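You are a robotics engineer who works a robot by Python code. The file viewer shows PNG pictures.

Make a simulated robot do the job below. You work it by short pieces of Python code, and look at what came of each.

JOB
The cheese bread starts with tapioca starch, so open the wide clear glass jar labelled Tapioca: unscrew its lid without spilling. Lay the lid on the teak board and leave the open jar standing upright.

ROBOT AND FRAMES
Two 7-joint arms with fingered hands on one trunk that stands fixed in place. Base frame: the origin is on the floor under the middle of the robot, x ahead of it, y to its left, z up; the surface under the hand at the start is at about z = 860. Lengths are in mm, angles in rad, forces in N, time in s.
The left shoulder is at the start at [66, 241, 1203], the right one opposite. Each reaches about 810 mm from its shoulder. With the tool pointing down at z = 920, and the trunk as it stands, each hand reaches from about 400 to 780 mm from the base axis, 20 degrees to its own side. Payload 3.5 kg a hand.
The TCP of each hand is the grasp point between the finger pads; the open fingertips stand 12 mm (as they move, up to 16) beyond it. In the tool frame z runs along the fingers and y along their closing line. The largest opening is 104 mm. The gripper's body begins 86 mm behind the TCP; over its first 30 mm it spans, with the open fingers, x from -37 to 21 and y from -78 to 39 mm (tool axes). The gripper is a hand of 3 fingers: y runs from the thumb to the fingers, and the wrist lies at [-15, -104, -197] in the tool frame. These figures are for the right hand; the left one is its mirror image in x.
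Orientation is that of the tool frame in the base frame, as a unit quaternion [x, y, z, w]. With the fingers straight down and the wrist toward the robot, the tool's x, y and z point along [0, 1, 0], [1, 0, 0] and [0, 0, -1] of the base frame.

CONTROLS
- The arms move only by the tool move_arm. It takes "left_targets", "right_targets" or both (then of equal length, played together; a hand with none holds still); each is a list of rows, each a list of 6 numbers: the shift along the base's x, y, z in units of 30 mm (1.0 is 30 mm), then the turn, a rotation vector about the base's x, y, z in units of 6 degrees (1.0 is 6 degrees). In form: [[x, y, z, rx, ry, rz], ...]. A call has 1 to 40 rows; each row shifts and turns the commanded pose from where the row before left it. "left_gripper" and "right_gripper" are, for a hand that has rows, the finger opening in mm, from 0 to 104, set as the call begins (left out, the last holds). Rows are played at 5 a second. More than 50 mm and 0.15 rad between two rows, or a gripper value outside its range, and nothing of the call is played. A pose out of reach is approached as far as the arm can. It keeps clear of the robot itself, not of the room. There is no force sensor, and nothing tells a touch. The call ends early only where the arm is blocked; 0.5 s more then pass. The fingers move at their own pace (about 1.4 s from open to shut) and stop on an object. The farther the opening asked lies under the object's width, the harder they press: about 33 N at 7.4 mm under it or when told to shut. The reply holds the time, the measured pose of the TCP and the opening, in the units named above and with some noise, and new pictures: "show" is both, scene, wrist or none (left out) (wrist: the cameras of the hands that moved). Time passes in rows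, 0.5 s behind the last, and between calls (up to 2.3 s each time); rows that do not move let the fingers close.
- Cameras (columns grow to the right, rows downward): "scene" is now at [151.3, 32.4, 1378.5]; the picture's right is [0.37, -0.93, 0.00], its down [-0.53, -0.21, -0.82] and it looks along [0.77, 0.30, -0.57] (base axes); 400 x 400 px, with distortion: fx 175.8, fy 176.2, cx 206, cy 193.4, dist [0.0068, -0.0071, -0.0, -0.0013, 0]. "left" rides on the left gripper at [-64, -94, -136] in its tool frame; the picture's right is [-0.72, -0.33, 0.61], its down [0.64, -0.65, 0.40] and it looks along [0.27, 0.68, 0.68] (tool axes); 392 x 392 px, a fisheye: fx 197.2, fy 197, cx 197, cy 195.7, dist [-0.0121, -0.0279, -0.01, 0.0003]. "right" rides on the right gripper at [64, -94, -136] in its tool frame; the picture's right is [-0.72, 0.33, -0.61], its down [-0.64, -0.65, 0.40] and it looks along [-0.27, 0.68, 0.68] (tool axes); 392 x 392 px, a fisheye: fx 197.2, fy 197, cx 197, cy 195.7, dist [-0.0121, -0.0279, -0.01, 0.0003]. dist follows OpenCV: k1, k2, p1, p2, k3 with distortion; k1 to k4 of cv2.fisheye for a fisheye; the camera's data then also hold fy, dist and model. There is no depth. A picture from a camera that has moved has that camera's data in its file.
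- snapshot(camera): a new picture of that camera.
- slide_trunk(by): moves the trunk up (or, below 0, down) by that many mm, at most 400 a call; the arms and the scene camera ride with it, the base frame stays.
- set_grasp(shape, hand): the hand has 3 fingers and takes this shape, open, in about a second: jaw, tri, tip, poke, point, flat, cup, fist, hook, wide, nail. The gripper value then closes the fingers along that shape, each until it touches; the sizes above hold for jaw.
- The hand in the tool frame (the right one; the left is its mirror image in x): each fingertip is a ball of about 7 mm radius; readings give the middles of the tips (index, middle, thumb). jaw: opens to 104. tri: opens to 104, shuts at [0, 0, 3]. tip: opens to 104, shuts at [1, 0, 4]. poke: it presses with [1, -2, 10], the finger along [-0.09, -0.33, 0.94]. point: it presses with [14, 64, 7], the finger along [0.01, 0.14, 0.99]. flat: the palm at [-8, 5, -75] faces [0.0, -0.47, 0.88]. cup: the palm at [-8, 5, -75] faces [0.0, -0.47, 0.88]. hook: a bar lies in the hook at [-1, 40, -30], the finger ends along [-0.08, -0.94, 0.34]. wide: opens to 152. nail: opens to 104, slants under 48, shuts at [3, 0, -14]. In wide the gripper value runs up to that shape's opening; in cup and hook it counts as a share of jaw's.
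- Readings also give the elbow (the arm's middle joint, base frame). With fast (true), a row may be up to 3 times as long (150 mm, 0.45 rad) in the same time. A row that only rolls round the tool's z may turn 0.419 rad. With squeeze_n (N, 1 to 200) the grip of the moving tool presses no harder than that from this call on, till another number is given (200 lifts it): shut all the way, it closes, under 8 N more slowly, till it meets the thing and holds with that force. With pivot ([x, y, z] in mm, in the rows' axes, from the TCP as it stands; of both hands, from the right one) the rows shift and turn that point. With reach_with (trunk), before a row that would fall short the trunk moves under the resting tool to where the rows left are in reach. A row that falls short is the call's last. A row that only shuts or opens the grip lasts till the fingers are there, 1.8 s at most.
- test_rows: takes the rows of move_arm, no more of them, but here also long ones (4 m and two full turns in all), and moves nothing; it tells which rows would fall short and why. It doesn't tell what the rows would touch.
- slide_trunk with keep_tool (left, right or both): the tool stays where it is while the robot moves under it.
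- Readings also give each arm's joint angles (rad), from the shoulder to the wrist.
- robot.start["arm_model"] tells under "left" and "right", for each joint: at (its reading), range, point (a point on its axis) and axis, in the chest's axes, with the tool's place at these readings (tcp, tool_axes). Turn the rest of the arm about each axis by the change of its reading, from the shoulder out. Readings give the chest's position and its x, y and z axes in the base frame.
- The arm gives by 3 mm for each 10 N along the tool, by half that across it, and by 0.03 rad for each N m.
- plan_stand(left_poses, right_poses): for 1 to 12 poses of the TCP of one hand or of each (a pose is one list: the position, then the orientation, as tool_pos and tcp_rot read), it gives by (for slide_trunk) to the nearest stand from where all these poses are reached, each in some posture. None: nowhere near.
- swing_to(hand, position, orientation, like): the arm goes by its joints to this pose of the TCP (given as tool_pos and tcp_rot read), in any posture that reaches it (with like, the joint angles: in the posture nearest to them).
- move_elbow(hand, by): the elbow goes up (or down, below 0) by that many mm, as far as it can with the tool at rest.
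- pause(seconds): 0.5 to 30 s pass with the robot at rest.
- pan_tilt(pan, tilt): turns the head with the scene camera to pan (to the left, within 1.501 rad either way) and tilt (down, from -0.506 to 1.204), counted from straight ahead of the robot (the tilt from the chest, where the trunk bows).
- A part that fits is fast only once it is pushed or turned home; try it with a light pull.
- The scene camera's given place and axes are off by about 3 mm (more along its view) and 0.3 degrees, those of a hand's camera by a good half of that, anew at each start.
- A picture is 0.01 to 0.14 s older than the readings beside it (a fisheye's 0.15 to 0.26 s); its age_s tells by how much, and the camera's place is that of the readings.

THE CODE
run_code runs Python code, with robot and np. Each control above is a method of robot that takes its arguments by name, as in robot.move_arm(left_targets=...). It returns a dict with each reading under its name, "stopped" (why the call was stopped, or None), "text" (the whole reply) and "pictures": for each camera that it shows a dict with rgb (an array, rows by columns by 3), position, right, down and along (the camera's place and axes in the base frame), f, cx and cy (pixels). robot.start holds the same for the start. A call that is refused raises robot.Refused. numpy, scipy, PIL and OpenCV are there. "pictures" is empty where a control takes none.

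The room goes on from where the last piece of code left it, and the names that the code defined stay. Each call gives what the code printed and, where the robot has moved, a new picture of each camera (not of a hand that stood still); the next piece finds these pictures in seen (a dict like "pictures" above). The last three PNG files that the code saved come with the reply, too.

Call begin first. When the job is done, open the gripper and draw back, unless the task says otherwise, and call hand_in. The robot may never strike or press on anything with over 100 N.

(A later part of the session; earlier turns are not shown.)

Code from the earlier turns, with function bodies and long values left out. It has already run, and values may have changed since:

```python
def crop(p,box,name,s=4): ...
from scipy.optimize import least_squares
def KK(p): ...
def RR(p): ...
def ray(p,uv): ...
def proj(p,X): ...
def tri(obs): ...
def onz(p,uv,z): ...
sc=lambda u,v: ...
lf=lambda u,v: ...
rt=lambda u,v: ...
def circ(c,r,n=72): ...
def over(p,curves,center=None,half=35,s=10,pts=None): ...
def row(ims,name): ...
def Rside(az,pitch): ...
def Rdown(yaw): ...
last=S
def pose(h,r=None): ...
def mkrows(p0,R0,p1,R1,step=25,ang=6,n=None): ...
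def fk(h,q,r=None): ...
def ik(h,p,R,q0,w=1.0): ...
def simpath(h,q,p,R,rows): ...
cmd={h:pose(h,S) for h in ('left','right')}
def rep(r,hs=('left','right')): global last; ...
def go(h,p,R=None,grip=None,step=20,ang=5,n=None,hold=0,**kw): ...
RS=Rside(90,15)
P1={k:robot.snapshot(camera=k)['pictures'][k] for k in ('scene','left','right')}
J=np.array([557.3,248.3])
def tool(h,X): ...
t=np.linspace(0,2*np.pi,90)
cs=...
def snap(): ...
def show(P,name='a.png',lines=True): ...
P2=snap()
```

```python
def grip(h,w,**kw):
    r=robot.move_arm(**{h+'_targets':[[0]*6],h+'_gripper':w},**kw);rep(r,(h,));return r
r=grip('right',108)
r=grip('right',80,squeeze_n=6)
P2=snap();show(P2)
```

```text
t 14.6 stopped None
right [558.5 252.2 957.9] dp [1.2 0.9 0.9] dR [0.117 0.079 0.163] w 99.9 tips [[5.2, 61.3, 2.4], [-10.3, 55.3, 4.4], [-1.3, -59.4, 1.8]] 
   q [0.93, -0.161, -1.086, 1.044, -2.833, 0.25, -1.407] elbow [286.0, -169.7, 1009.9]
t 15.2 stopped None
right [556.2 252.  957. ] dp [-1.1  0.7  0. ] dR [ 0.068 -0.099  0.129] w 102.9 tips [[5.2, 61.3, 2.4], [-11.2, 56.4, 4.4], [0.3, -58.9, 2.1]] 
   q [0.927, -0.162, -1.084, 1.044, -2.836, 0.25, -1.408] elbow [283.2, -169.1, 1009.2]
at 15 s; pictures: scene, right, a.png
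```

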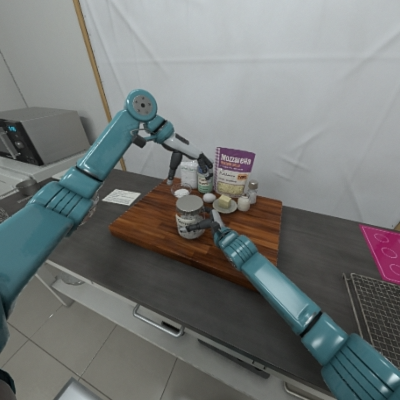

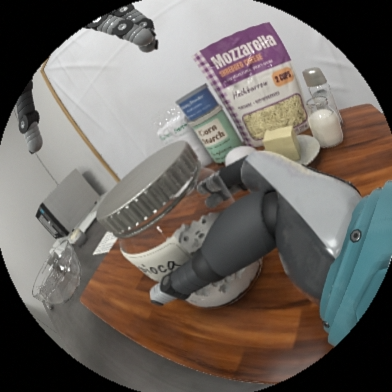

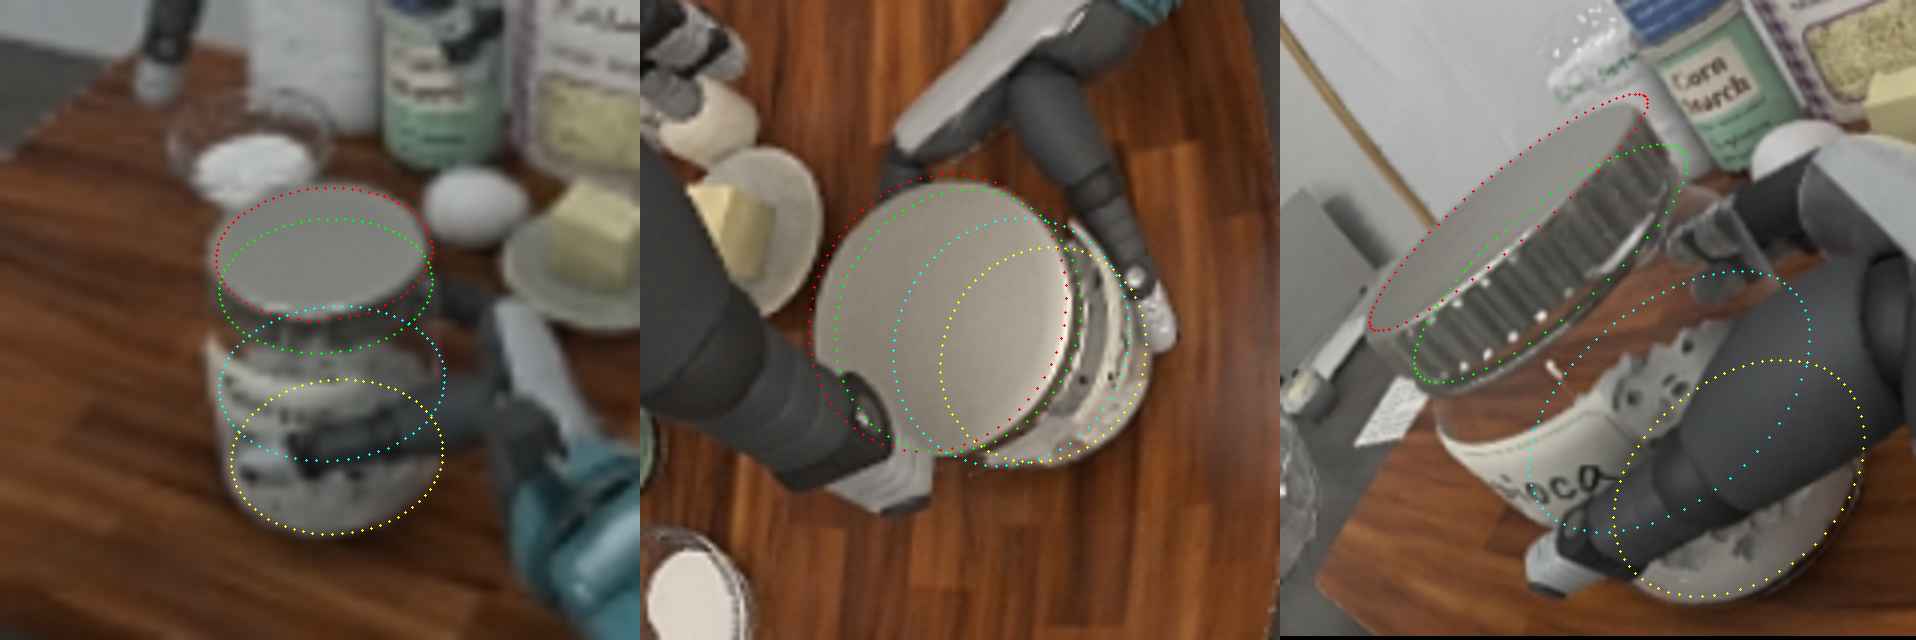

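```python
r=go('right',cmd['right'][0],grip=60,squeeze_n=15,hold=3)
P2=snap();show(P2,'a.png')
r=go('right',cmd['right'][0],grip=0,squeeze_n=35,hold=4)
P3=snap();show(P3,'b.png')
```

```text
t 16.2 stopped None
right [555.7 251.2 957.1] dp [-1.6 -0.1  0.1] dR [ 0.117 -0.019  0.292] w 99.0 tips [[6.3, 59.8, 2.0], [-11.8, 55.3, 5.0], [-0.4, -58.0, 2.1]] 
   q [0.927, -0.162, -1.084, 1.045, -2.836, 0.25, -1.408] elbow [283.2, -169.1, 1009.2]
t 17.4 stopped None
right [555.9 251.6 957.1] dp [-1.4  0.3  0.1] dR [ 0.117 -0.019  0.292] w 94.7 tips [[6.0, 56.0, 3.4], [-11.2, 53.7, 3.5], [0.5, -53.3, 2.8]] 
   q [0.927, -0.164, -1.084, 1.044, -2.836, 0.25, -1.408] elbow [287.4, -167.3, 1007.9]
at 17 s; pictures: scene, right, a.png, b.png
```

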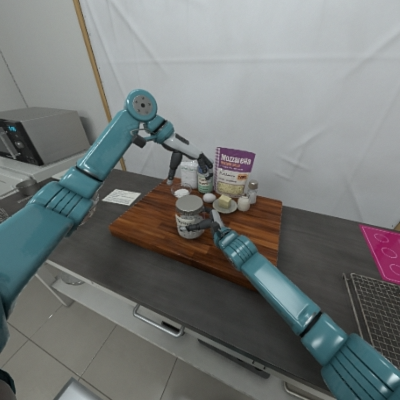

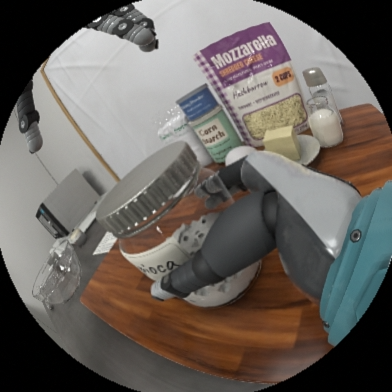

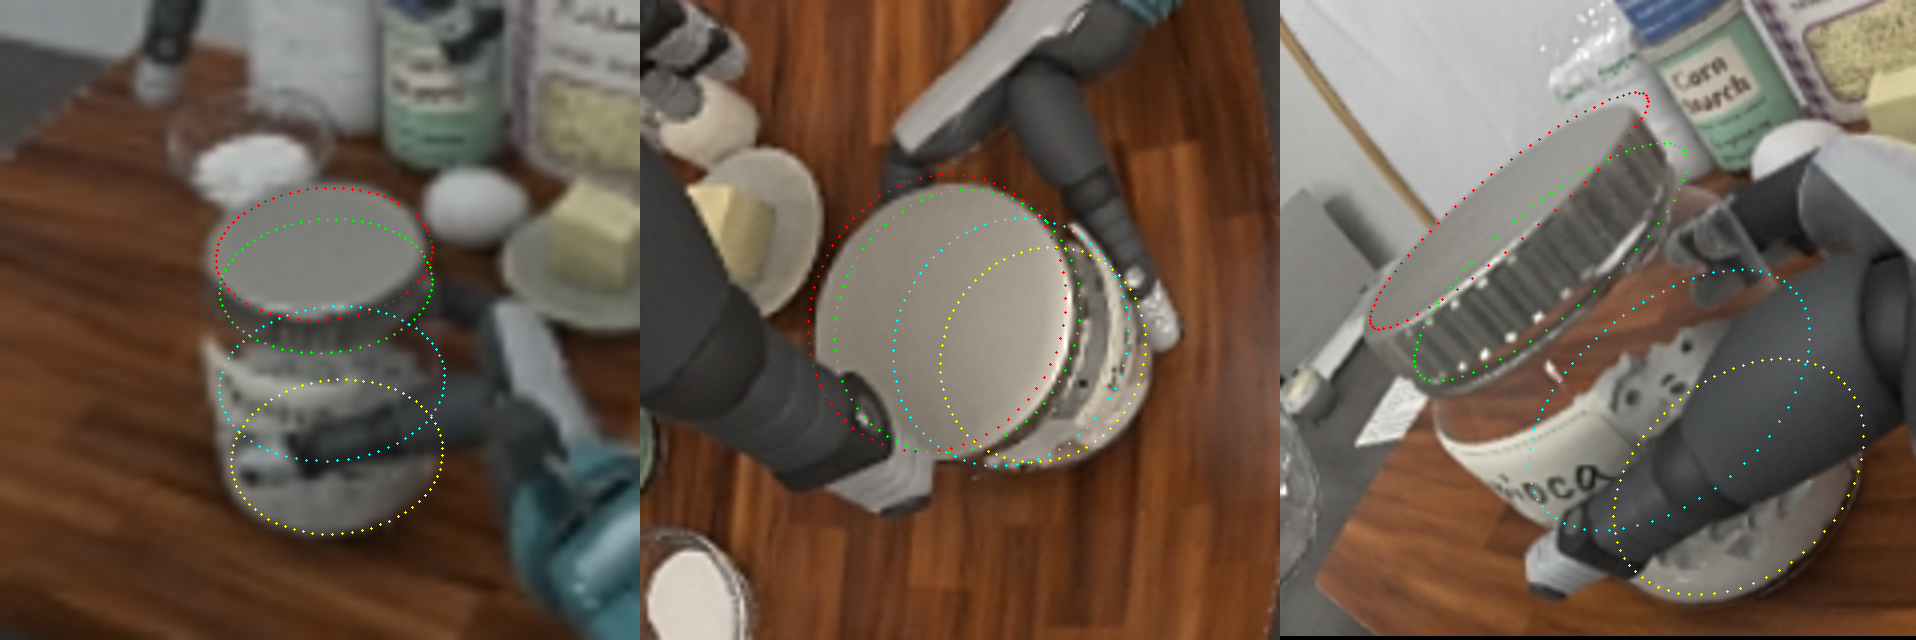

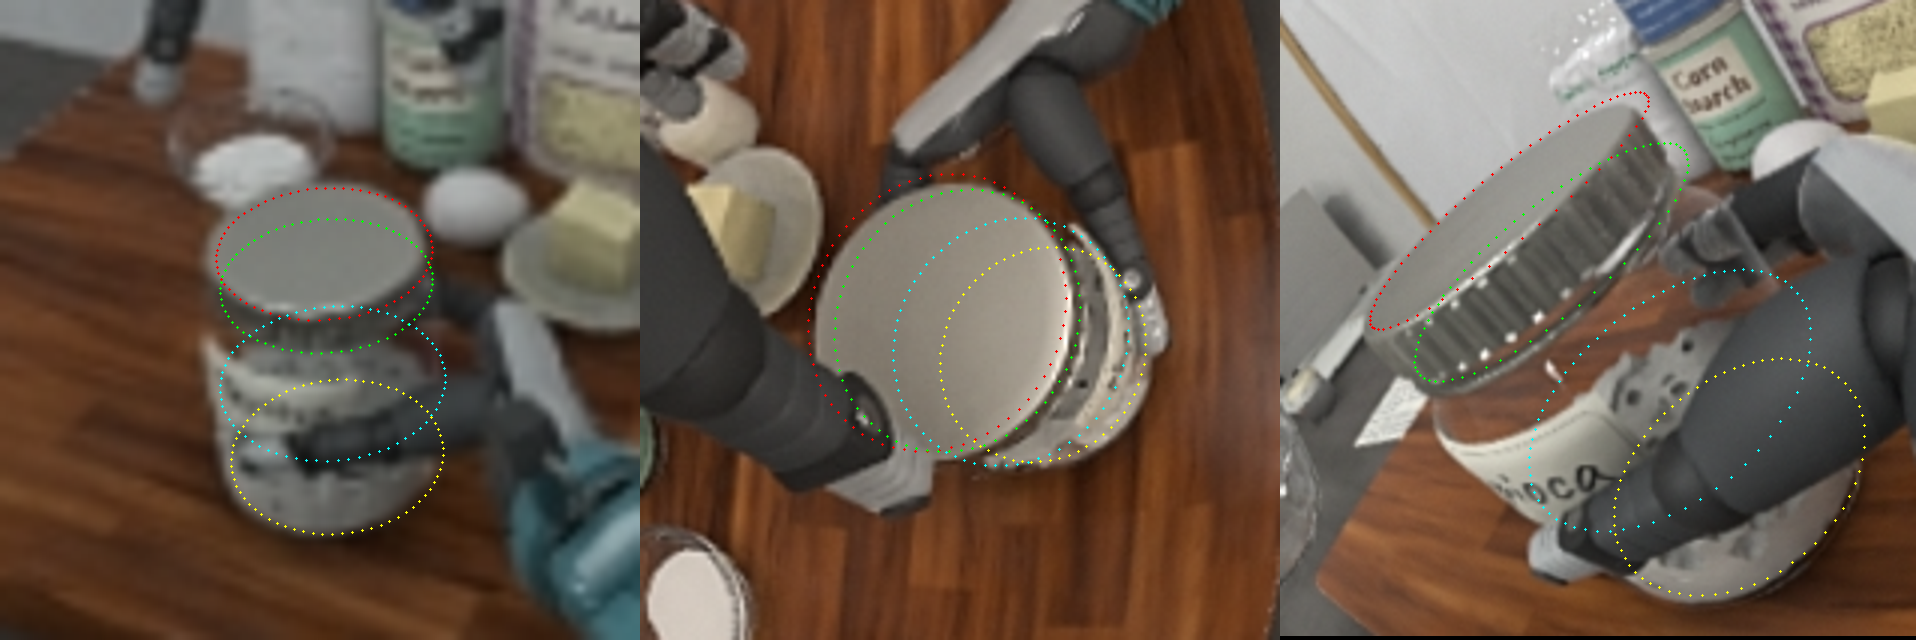

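```python
from scipy.ndimage import map_coordinates
def lidedge(p,c,z,r=44,dr=8):
    img=np.asarray(p['rgb']).astype(float); red=(img[...,0]-img[...,2])/(img.sum(2)+30)
    out=[]
    for t in np.radians(np.arange(0,360,5)):
        rr=np.linspace(r-dr,r+dr,65);X=np.c_[c[0]+rr*np.cos(t),c[1]+rr*np.sin(t),np.full(65,z)]
        uv=proj(p,X);v=map_coordinates(red,[uv[:,1],uv[:,0]],order=1);g=map_coordinates(img.mean(2),[uv[:,1],uv[:,0]],order=1)
        if g[:8].mean()-g[-8:].mean()>35 and g[:12].std()<6:
            m=(g[:8].mean()+g[-8:].mean())/2;i=np.argmax(g<m);out.append(X[i,:2])
    return np.array(out)
def fitc(E,c,r=None):
    s=least_squares(lambda a:np.linalg.norm(E-a[:2],axis=1)-(r or a[2]),[*c,44],loss='soft_l1',f_scale=.4);return s.x,len(E),np.abs(s.fun).mean()
for P in (P1,P3):
    print(fitc(lidedge(P['left'],[556,250],1027.7),[556,250]))
J=np.array([555.3,251.2])
r=go('left',[*J,1060],Rdown(-90),hold=1)
P4=snap();show(P4)
print(fitc(lidedge(P4['left'],J,1027.7),J))
```

```text
(array([557.386, 248.46 ,  43.735]), 46, np.float64(0.30205626001320535))
(array([555.226, 251.484,  43.839]), 50, np.float64(0.23142633305275667))
t 19.0 stopped None
left [ 556.6  250.7 1060.9] dp [ 1.3 -0.5  0.9] dR [ 0.115 -0.115 -0.115] w 103.6 tips [[-5.9, 58.3, 2.9], [10.8, 59.3, 4.1], [1.0, -59.1, 2.2]] 
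   q [1.36, 0.574, -0.611, 1.122, 1.557, -1.84, -1.089] elbow [317.8, 388.8, 1141.9]
(array([554.29 , 255.145,  43.082]), 34, np.float64(0.3835962868667129))
at 19 s; pictures: scene, left, a.png
```

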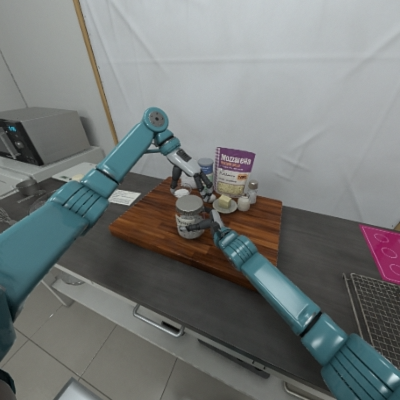

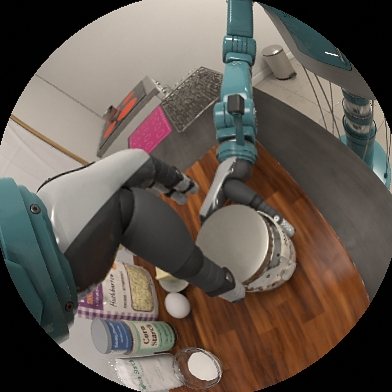

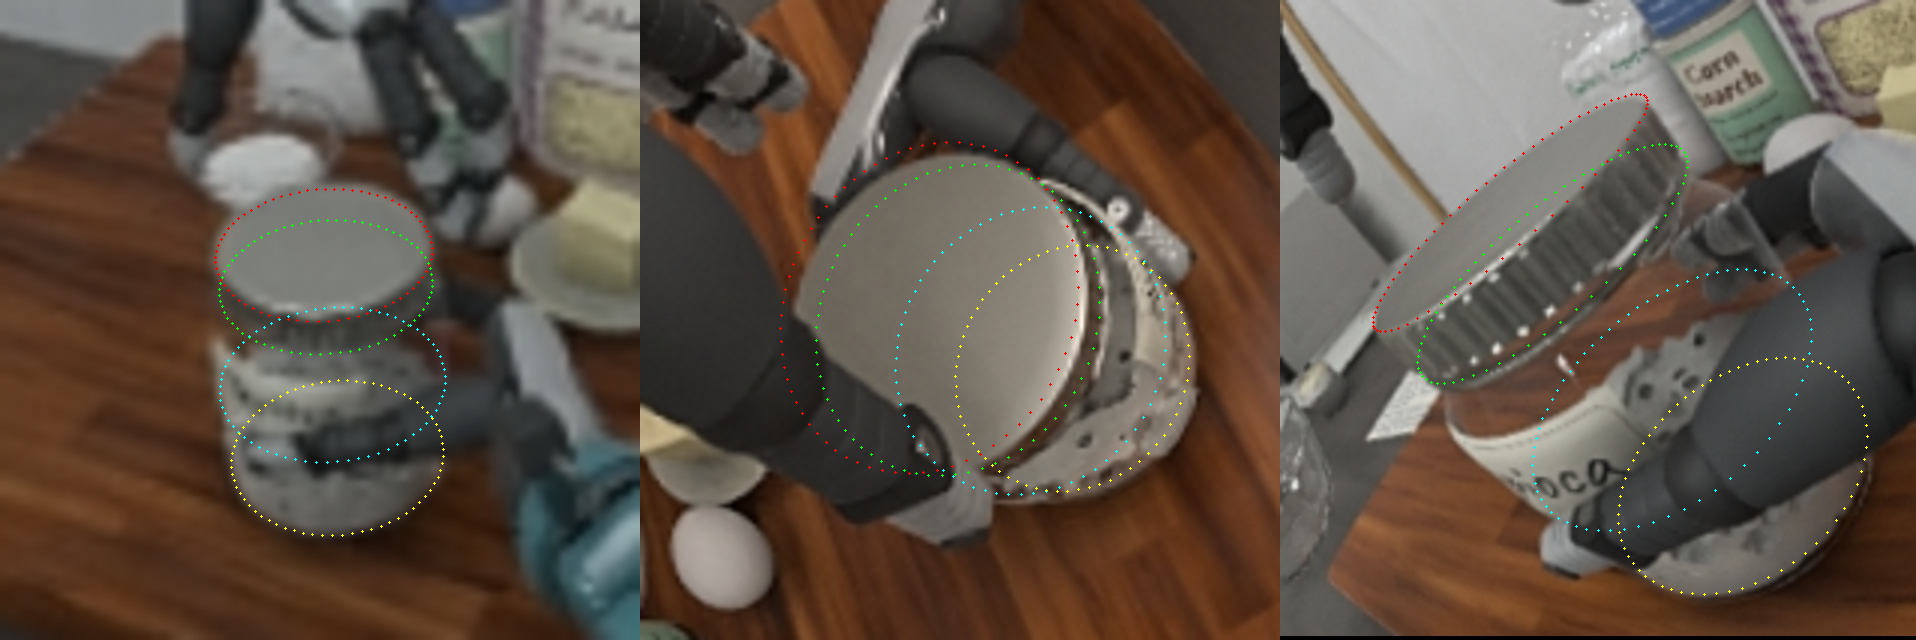

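```python
views=[]
def look():
    r=robot.pause(seconds=0.6); rep(r,('left',))
    p=robot.snapshot(camera='left')['pictures']['left'];views.append(p)
    print('  FIT',p['position'],fitc(lidedge(p,J,1027.7),J))
look()
for y in (-40,10):
    go('left',[*J,1060],Rdown(y),ang=7);look()
row([over(p,[circ([*J,1027.7],44)],[*J,1020],half=64,s=5) for p in views],'a.png')
```

```text
t 19.6 stopped None
left [ 556.7  250.6 1060.8] dp [ 1.4 -0.6  0.8] dR [ 0.115 -0.115  0.115] w 103.6 tips [[-5.9, 58.3, 2.9], [10.8, 59.3, 4.1], [1.0, -59.1, 2.2]] 
   q [1.36, 0.574, -0.611, 1.124, 1.555, -1.84, -1.087] elbow [320.0, 390.7, 1137.9]
  FIT [ 493.3  344.6 1196.7] (array([555.731, 252.992,  44.048]), 34, np.float64(0.3648740922452359))
t 21.7 stopped None
left [ 556.6  251.2 1061.2] dp [1.3 0.  1.2] dR [ 0.152 -0.055 -0.049] w 103.6 tips [[-5.9, 58.3, 2.9], [10.8, 59.3, 4.1], [1.0, -59.1, 2.2]] 
   q [1.169, 0.764, -0.574, 1.663, 1.246, -1.531, -0.096] elbow [273.3, 438.1, 1108.1]
t 22.3 stopped None
left [ 557.4  252.2 1060.6] dp [2.1 1.  0.6] dR [ 0.305 -0.111 -0.202] w 103.6 tips [[-5.9, 58.3, 2.9], [10.8, 59.3, 4.1], [1.0, -59.1, 2.2]] 
   q [1.169, 0.763, -0.574, 1.663, 1.246, -1.532, -0.098] elbow [278.3, 438.1, 1110.4]
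  FIT [ 442.8  263.4 1197.7] (array([555.511, 251.703,  44.164]), 28, np.float64(0.24181233714003753))
t 24.2 stopped None
left [ 555.7  250.9 1061. ] dp [ 0.4 -0.3  1. ] dR [0.161 0.014 0.139] w 103.6 tips [[-5.9, 58.3, 2.9], [10.8, 59.3, 4.1], [1.0, -59.1, 2.2]] 
   q [1.189, 0.684, -0.681, 1.881, 0.717, -1.817, 0.855] elbow [290.5, 417.9, 1105.0]
t 24.8 stopped None
left [ 555.7  250.9 1061.2] dp [ 0.4 -0.3  1.2] dR [ 0.235  0.102 -0.022] w 103.6 tips [[-5.9, 58.3, 2.9], [10.8, 59.3, 4.1], [1.0, -59.1, 2.2]] 
   q [1.189, 0.684, -0.681, 1.881, 0.717, -1.817, 0.852] elbow [290.5, 417.9, 1105.0]
  FIT [ 474.2  170.8 1196.9] (array([557.688, 250.089,  44.155]), 25, np.float64(0.6365724235116278))
at 25 s; pictures: scene, left, a.png
```

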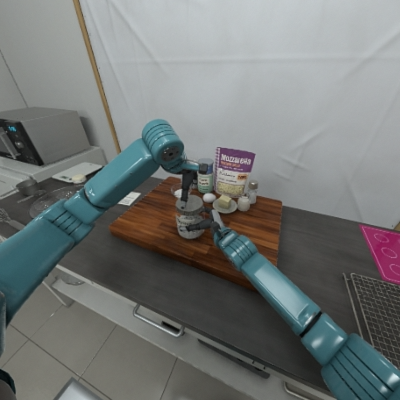

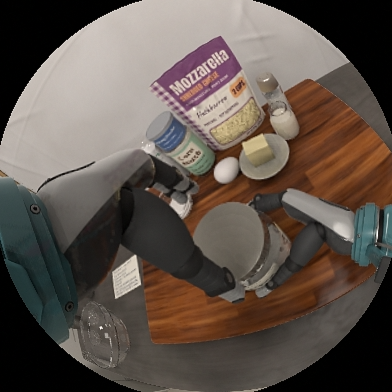

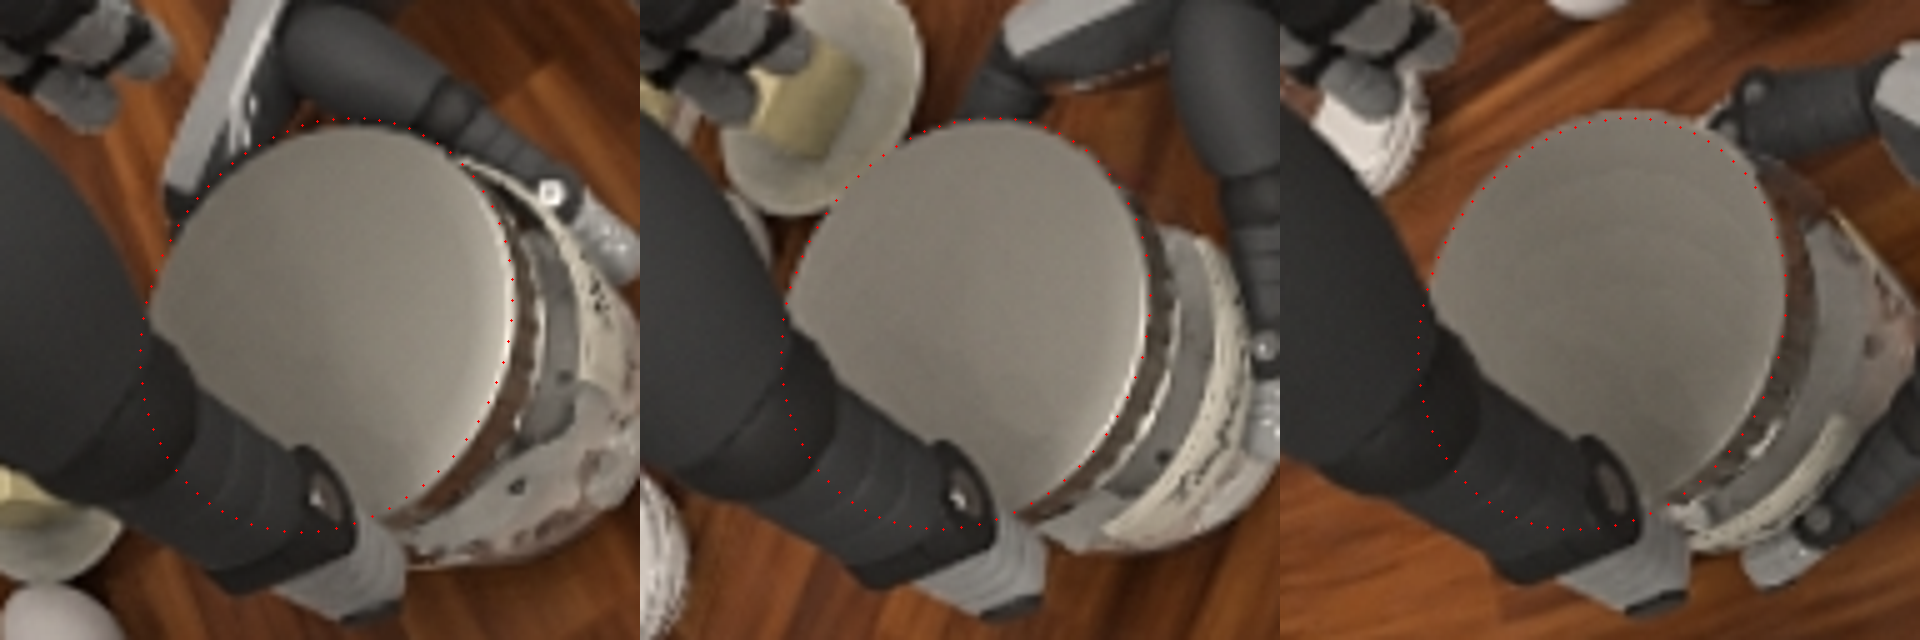

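```python
J=np.array([556.2,251.7]); JC=np.array([555.3,251.7])
go('left',[*JC,1060],Rdown(-90),ang=7)
go('left',[*JC,1022],step=6,hold=2)
P5=snap();show(P5)
```

```text
t 28.1 stopped None
left [ 555.5  252.6 1060.9] dp [0.2 0.9 0.9] dR [-0.229 -0.115 -0.344] w 103.6 tips [[-5.9, 58.3, 2.9], [10.8, 59.3, 4.1], [1.0, -59.1, 2.2]] 
   q [1.36, 0.583, -0.618, 1.126, 1.571, -1.836, -1.094] elbow [319.8, 393.8, 1137.7]
t 30.0 stopped None
left [ 556.7  251.7 1022.3] dp [1.4 0.  0.3] dR [ 0.     0.    -0.229] w 103.6 tips [[-5.9, 58.3, 2.9], [10.8, 59.3, 4.1], [1.0, -59.1, 2.2]] 
   q [1.279, 0.59, -0.62, 1.145, 1.55, -1.78, -1.129] elbow [311.7, 395.5, 1118.6]
at 30 s; pictures: scene, left, a.png
```

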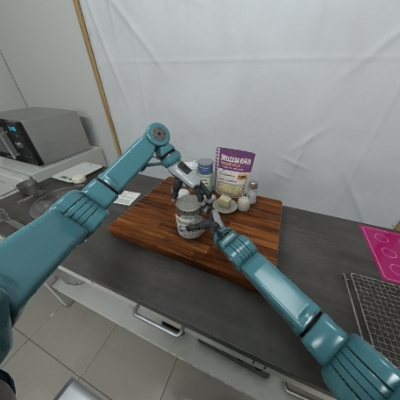

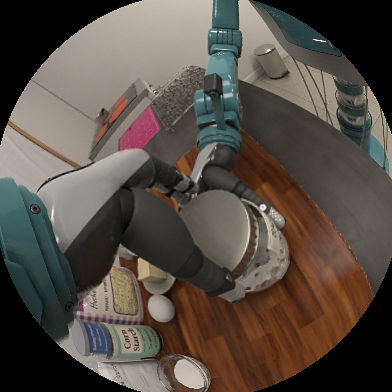

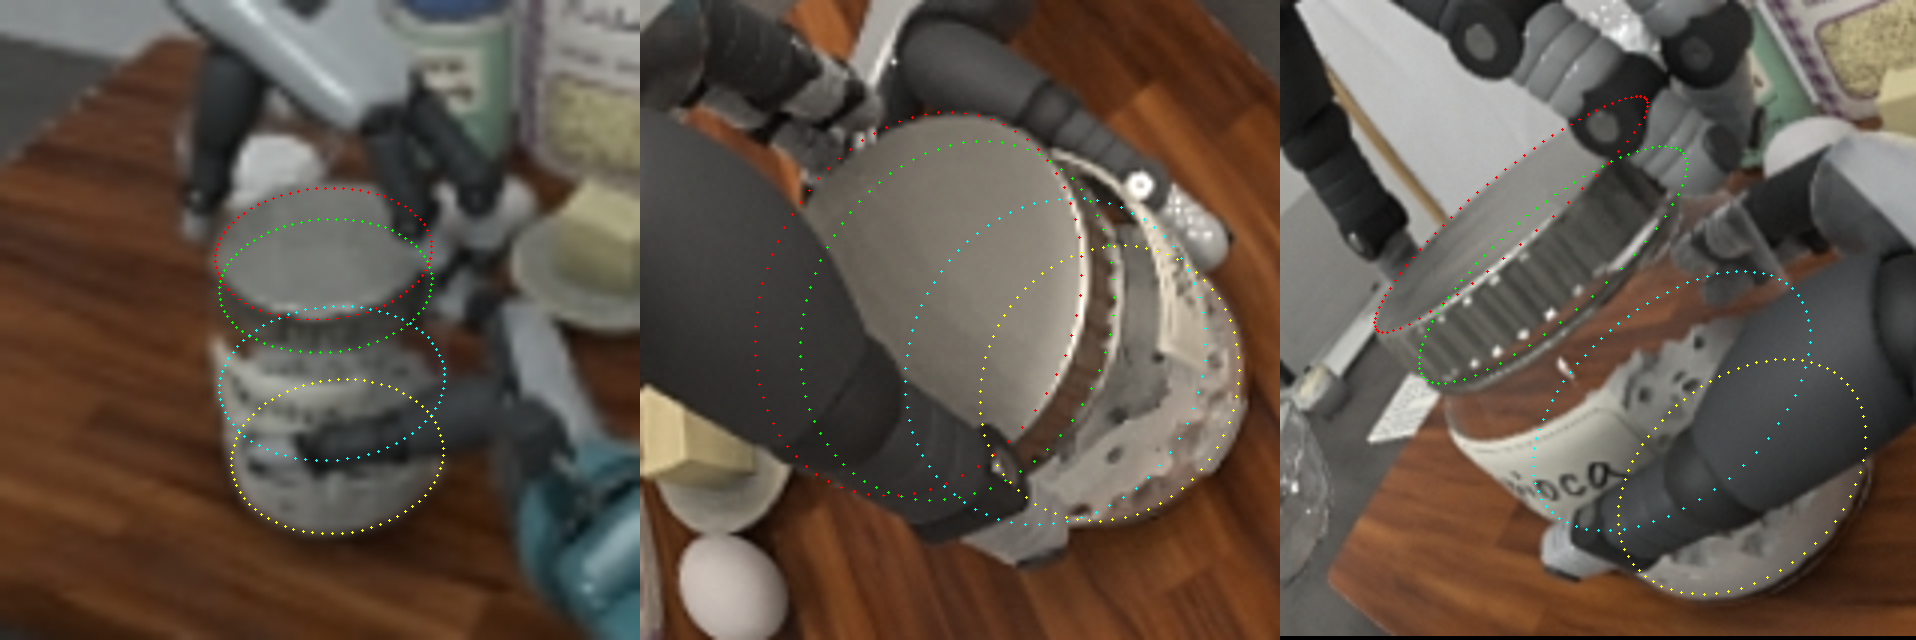

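```python
r=grip('left',70,squeeze_n=8)
r=go('left',cmd['left'][0],grip=0,squeeze_n=35,hold=4)
rep(r,('right',))
P5=snap();show(P5,lines=False)
```

```text
t 31.2 stopped None
left [ 554.4  252.7 1023. ] dp [-0.9  1.   1. ] dR [ 0.     0.    -0.115] w 85.0 tips [[-5.7, 47.8, 4.1], [11.2, 48.9, 4.5], [-0.3, -50.5, 3.6]] 
   q [1.279, 0.592, -0.62, 1.145, 1.55, -1.782, -1.129] elbow [312.2, 395.1, 1122.8]
t 32.6 stopped None
left [ 554.4  252.7 1023. ] dp [-0.9  1.   1. ] dR [ 0.  0. -0.] w 82.8 tips [[-6.6, 46.2, 5.0], [10.9, 47.2, 4.2], [-1.1, -47.9, 2.6]] 
   q [1.279, 0.592, -0.62, 1.147, 1.548, -1.78, -1.127] elbow [312.2, 395.1, 1122.8]
t 32.6 stopped None
right [556.  251.  957.3] dp [-1.3 -0.3  0.3] dR [0.231 0.064 0.049] w 95.2 tips [[4.9, 56.2, 2.8], [-11.6, 53.5, 5.3], [0.5, -53.3, 2.8]] 
   q [0.925, -0.162, -1.08, 1.045, -2.838, 0.251, -1.408] elbow [285.0, -165.0, 1012.0]
at 33 s; pictures: scene, left, a.png
```

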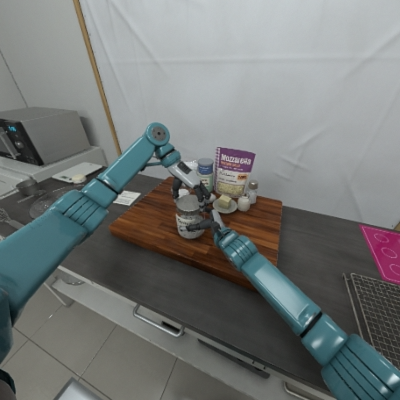

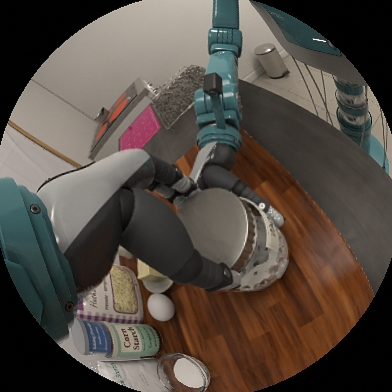

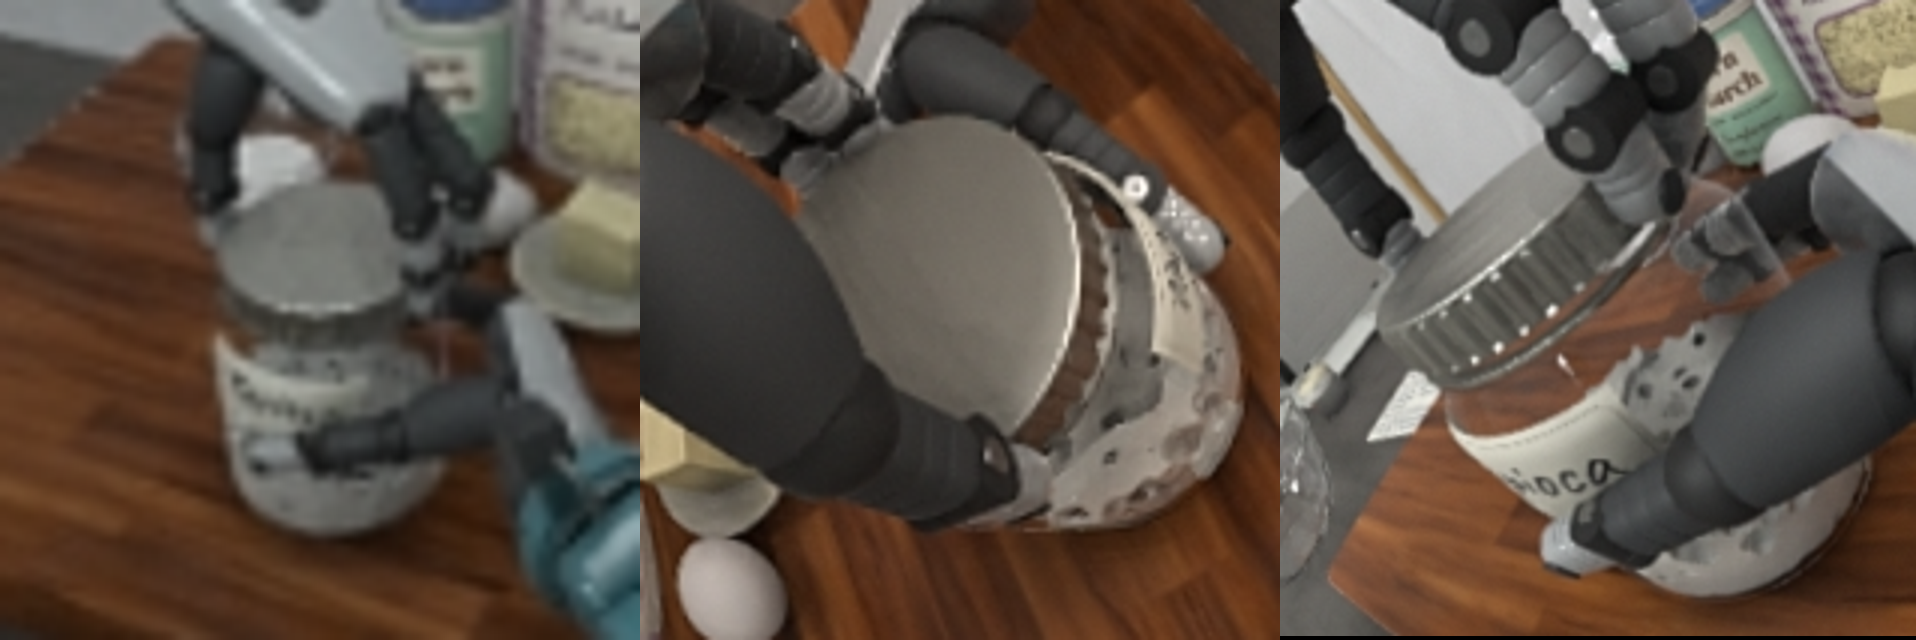

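```python
r=go('left',[*JC,1022],Rdown(-75),ang=2.5,hold=1); rep(r,('right',))
Pa=snap();show(Pa,'a.png',lines=False)
r=go('left',[*JC,1022.2],Rdown(-60),ang=2.5,hold=1); rep(r,('right',))
Pb=snap();show(Pb,'b.png',lines=False)
```

```text
t 34.3 stopped None
left [ 553.8  252.4 1022.9] dp [-1.5  0.7  0.9] dR [-0.015  0.114 -2.143] w 81.3 tips [[-8.8, 45.3, 4.9], [9.6, 47.7, 4.5], [3.3, -48.1, 2.7]] 
   q [1.218, 0.668, -0.616, 1.314, 1.532, -1.653, -0.874] elbow [292.9, 416.5, 1107.0]
t 34.3 stopped None
right [555.7 250.5 958.2] dp [-1.6 -0.8  1.2] dR [0.004 0.402 1.738] w 95.3 tips [[5.9, 55.8, 3.1], [-11.6, 53.5, 5.3], [0.5, -53.3, 2.8]] 
   q [0.97, -0.141, -1.14, 1.038, -2.759, 0.229, -1.405] elbow [293.0, -174.3, 1012.8]
t 36.0 stopped None
left [ 555.1  253.2 1021.9] dp [-0.2  1.5 -0.3] dR [-0.192 -0.17  -0.455] w 79.4 tips [[-4.5, 45.7, 4.5], [12.7, 45.6, 3.8], [-4.7, -46.7, 3.5]] 
   q [1.14, 0.737, -0.586, 1.497, 1.426, -1.524, -0.546] elbow [277.2, 433.7, 1098.5]
t 36.0 stopped None
right [555.7 252.4 957.3] dp [-1.6  1.1  0.3] dR [0.068 0.06  0.454] w 95.2 tips [[5.9, 55.8, 3.1], [-11.6, 53.5, 5.3], [0.5, -53.3, 2.8]] 
   q [0.932, -0.157, -1.089, 1.051, -2.827, 0.251, -1.407] elbow [288.2, -169.4, 1007.2]
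at 36 s; pictures: scene, left, a.png, b.png
```

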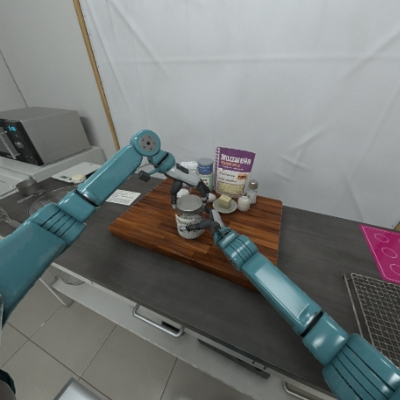

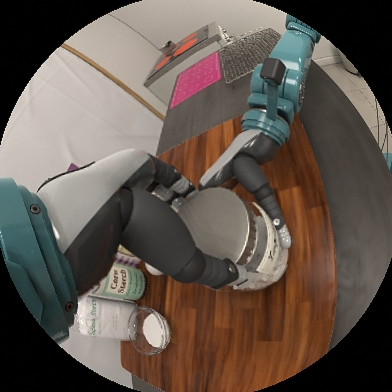

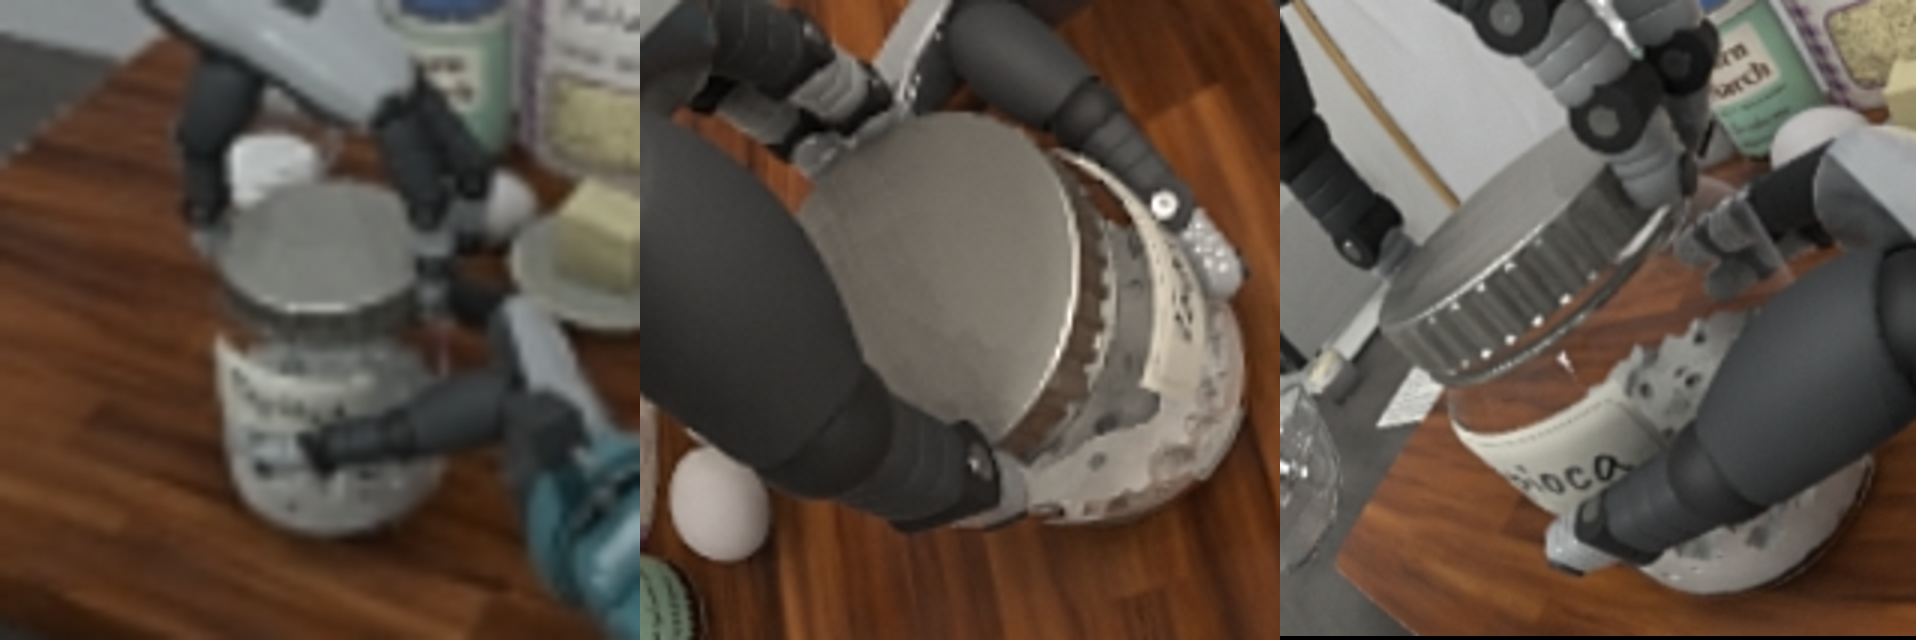

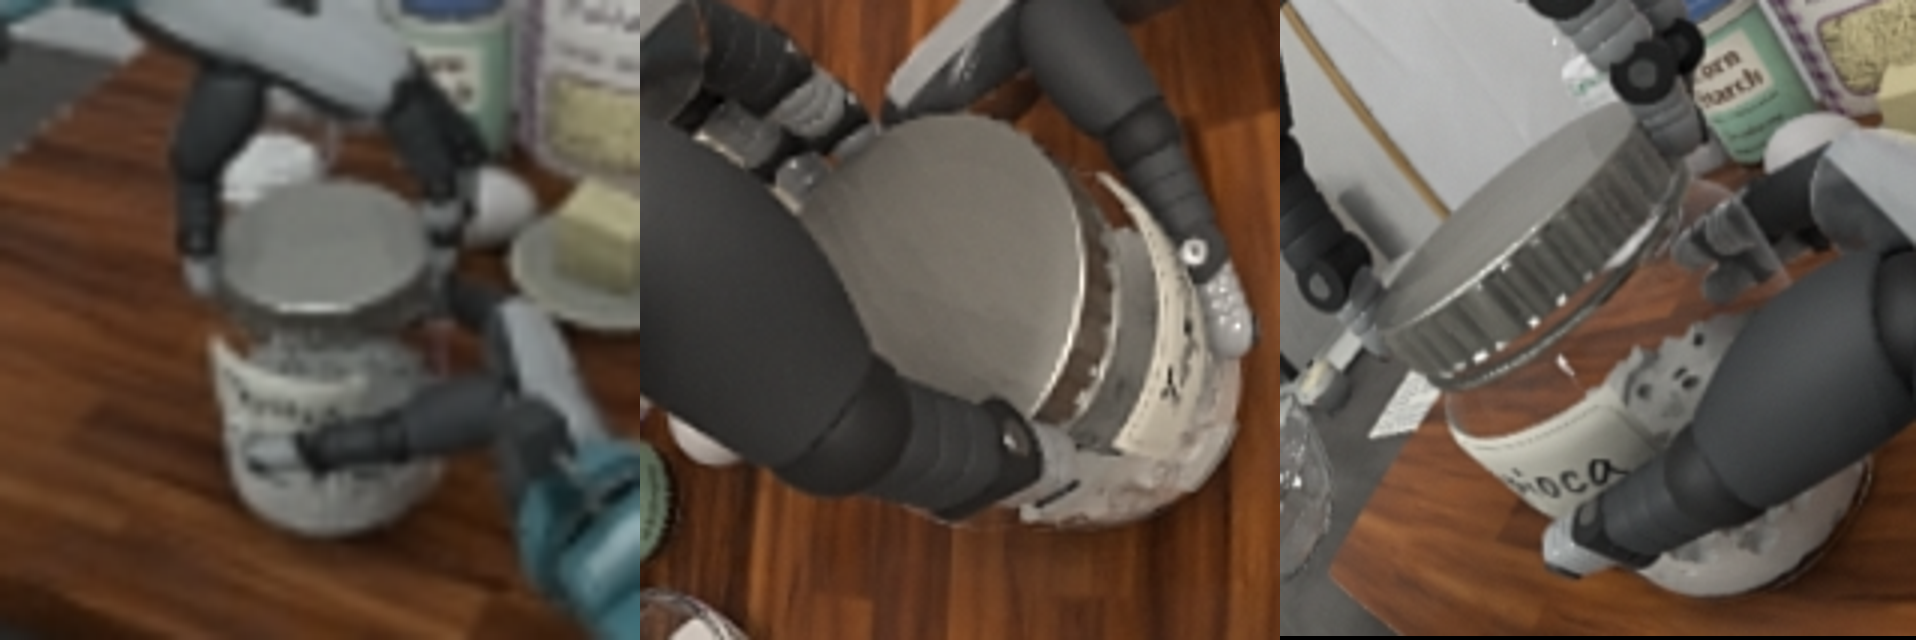

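```python
r=go('left',[*JC,1022.7],Rdown(-20),ang=4,hold=1,squeeze_n=20); rep(r,('right',))
Pa=snap();show(Pa,'a.png',lines=False)
r=go('left',[*JC,1023.2],Rdown(20),ang=4,hold=1); rep(r,('right',))
Pb=snap();show(Pb,'b.png',lines=True)
```

```text
t 38.8 stopped None
left [ 554.4  250.4 1023.1] dp [-0.9 -1.3  0.4] dR [-0.122 -0.225 -0.363] w 81.0 tips [[-6.0, 46.9, 3.5], [10.6, 48.1, 4.0], [-0.9, -47.2, 3.8]] 
   q [1.056, 0.787, -0.606, 1.824, 0.988, -1.487, 0.314] elbow [258.4, 443.0, 1083.7]
t 38.8 stopped None
right [556.1 252.7 957.4] dp [-1.2  1.4  0.4] dR [ 0.117 -0.019  0.292] w 96.1 tips [[5.4, 56.1, 3.7], [-11.6, 53.5, 5.3], [0.5, -53.3, 2.8]] 
   q [0.929, -0.161, -1.084, 1.051, -2.834, 0.253, -1.408] elbow [287.4, -166.6, 1010.5]
t 41.3 stopped None
left [ 556.2  252.3 1024. ] dp [0.9 0.6 0.8] dR [-0.131 -0.188 -0.05 ] w 82.3 tips [[-6.0, 46.9, 3.5], [10.6, 48.1, 4.0], [-0.5, -47.0, 3.7]] 
   q [1.11, 0.651, -0.712, 1.887, 0.578, -1.845, 1.011] elbow [286.8, 409.4, 1082.3]
t 41.3 stopped None
right [556.6 253.4 957.4] dp [-0.7  2.1  0.4] dR [ 0.117 -0.019  0.292] w 96.2 tips [[6.0, 56.0, 3.0], [-11.2, 54.3, 6.2], [-1.6, -54.0, 2.5]] 
   q [0.93, -0.162, -1.089, 1.044, -2.831, 0.25, -1.408] elbow [286.6, -166.4, 1009.1]
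at 41 s; pictures: scene, left, a.png, b.png
```

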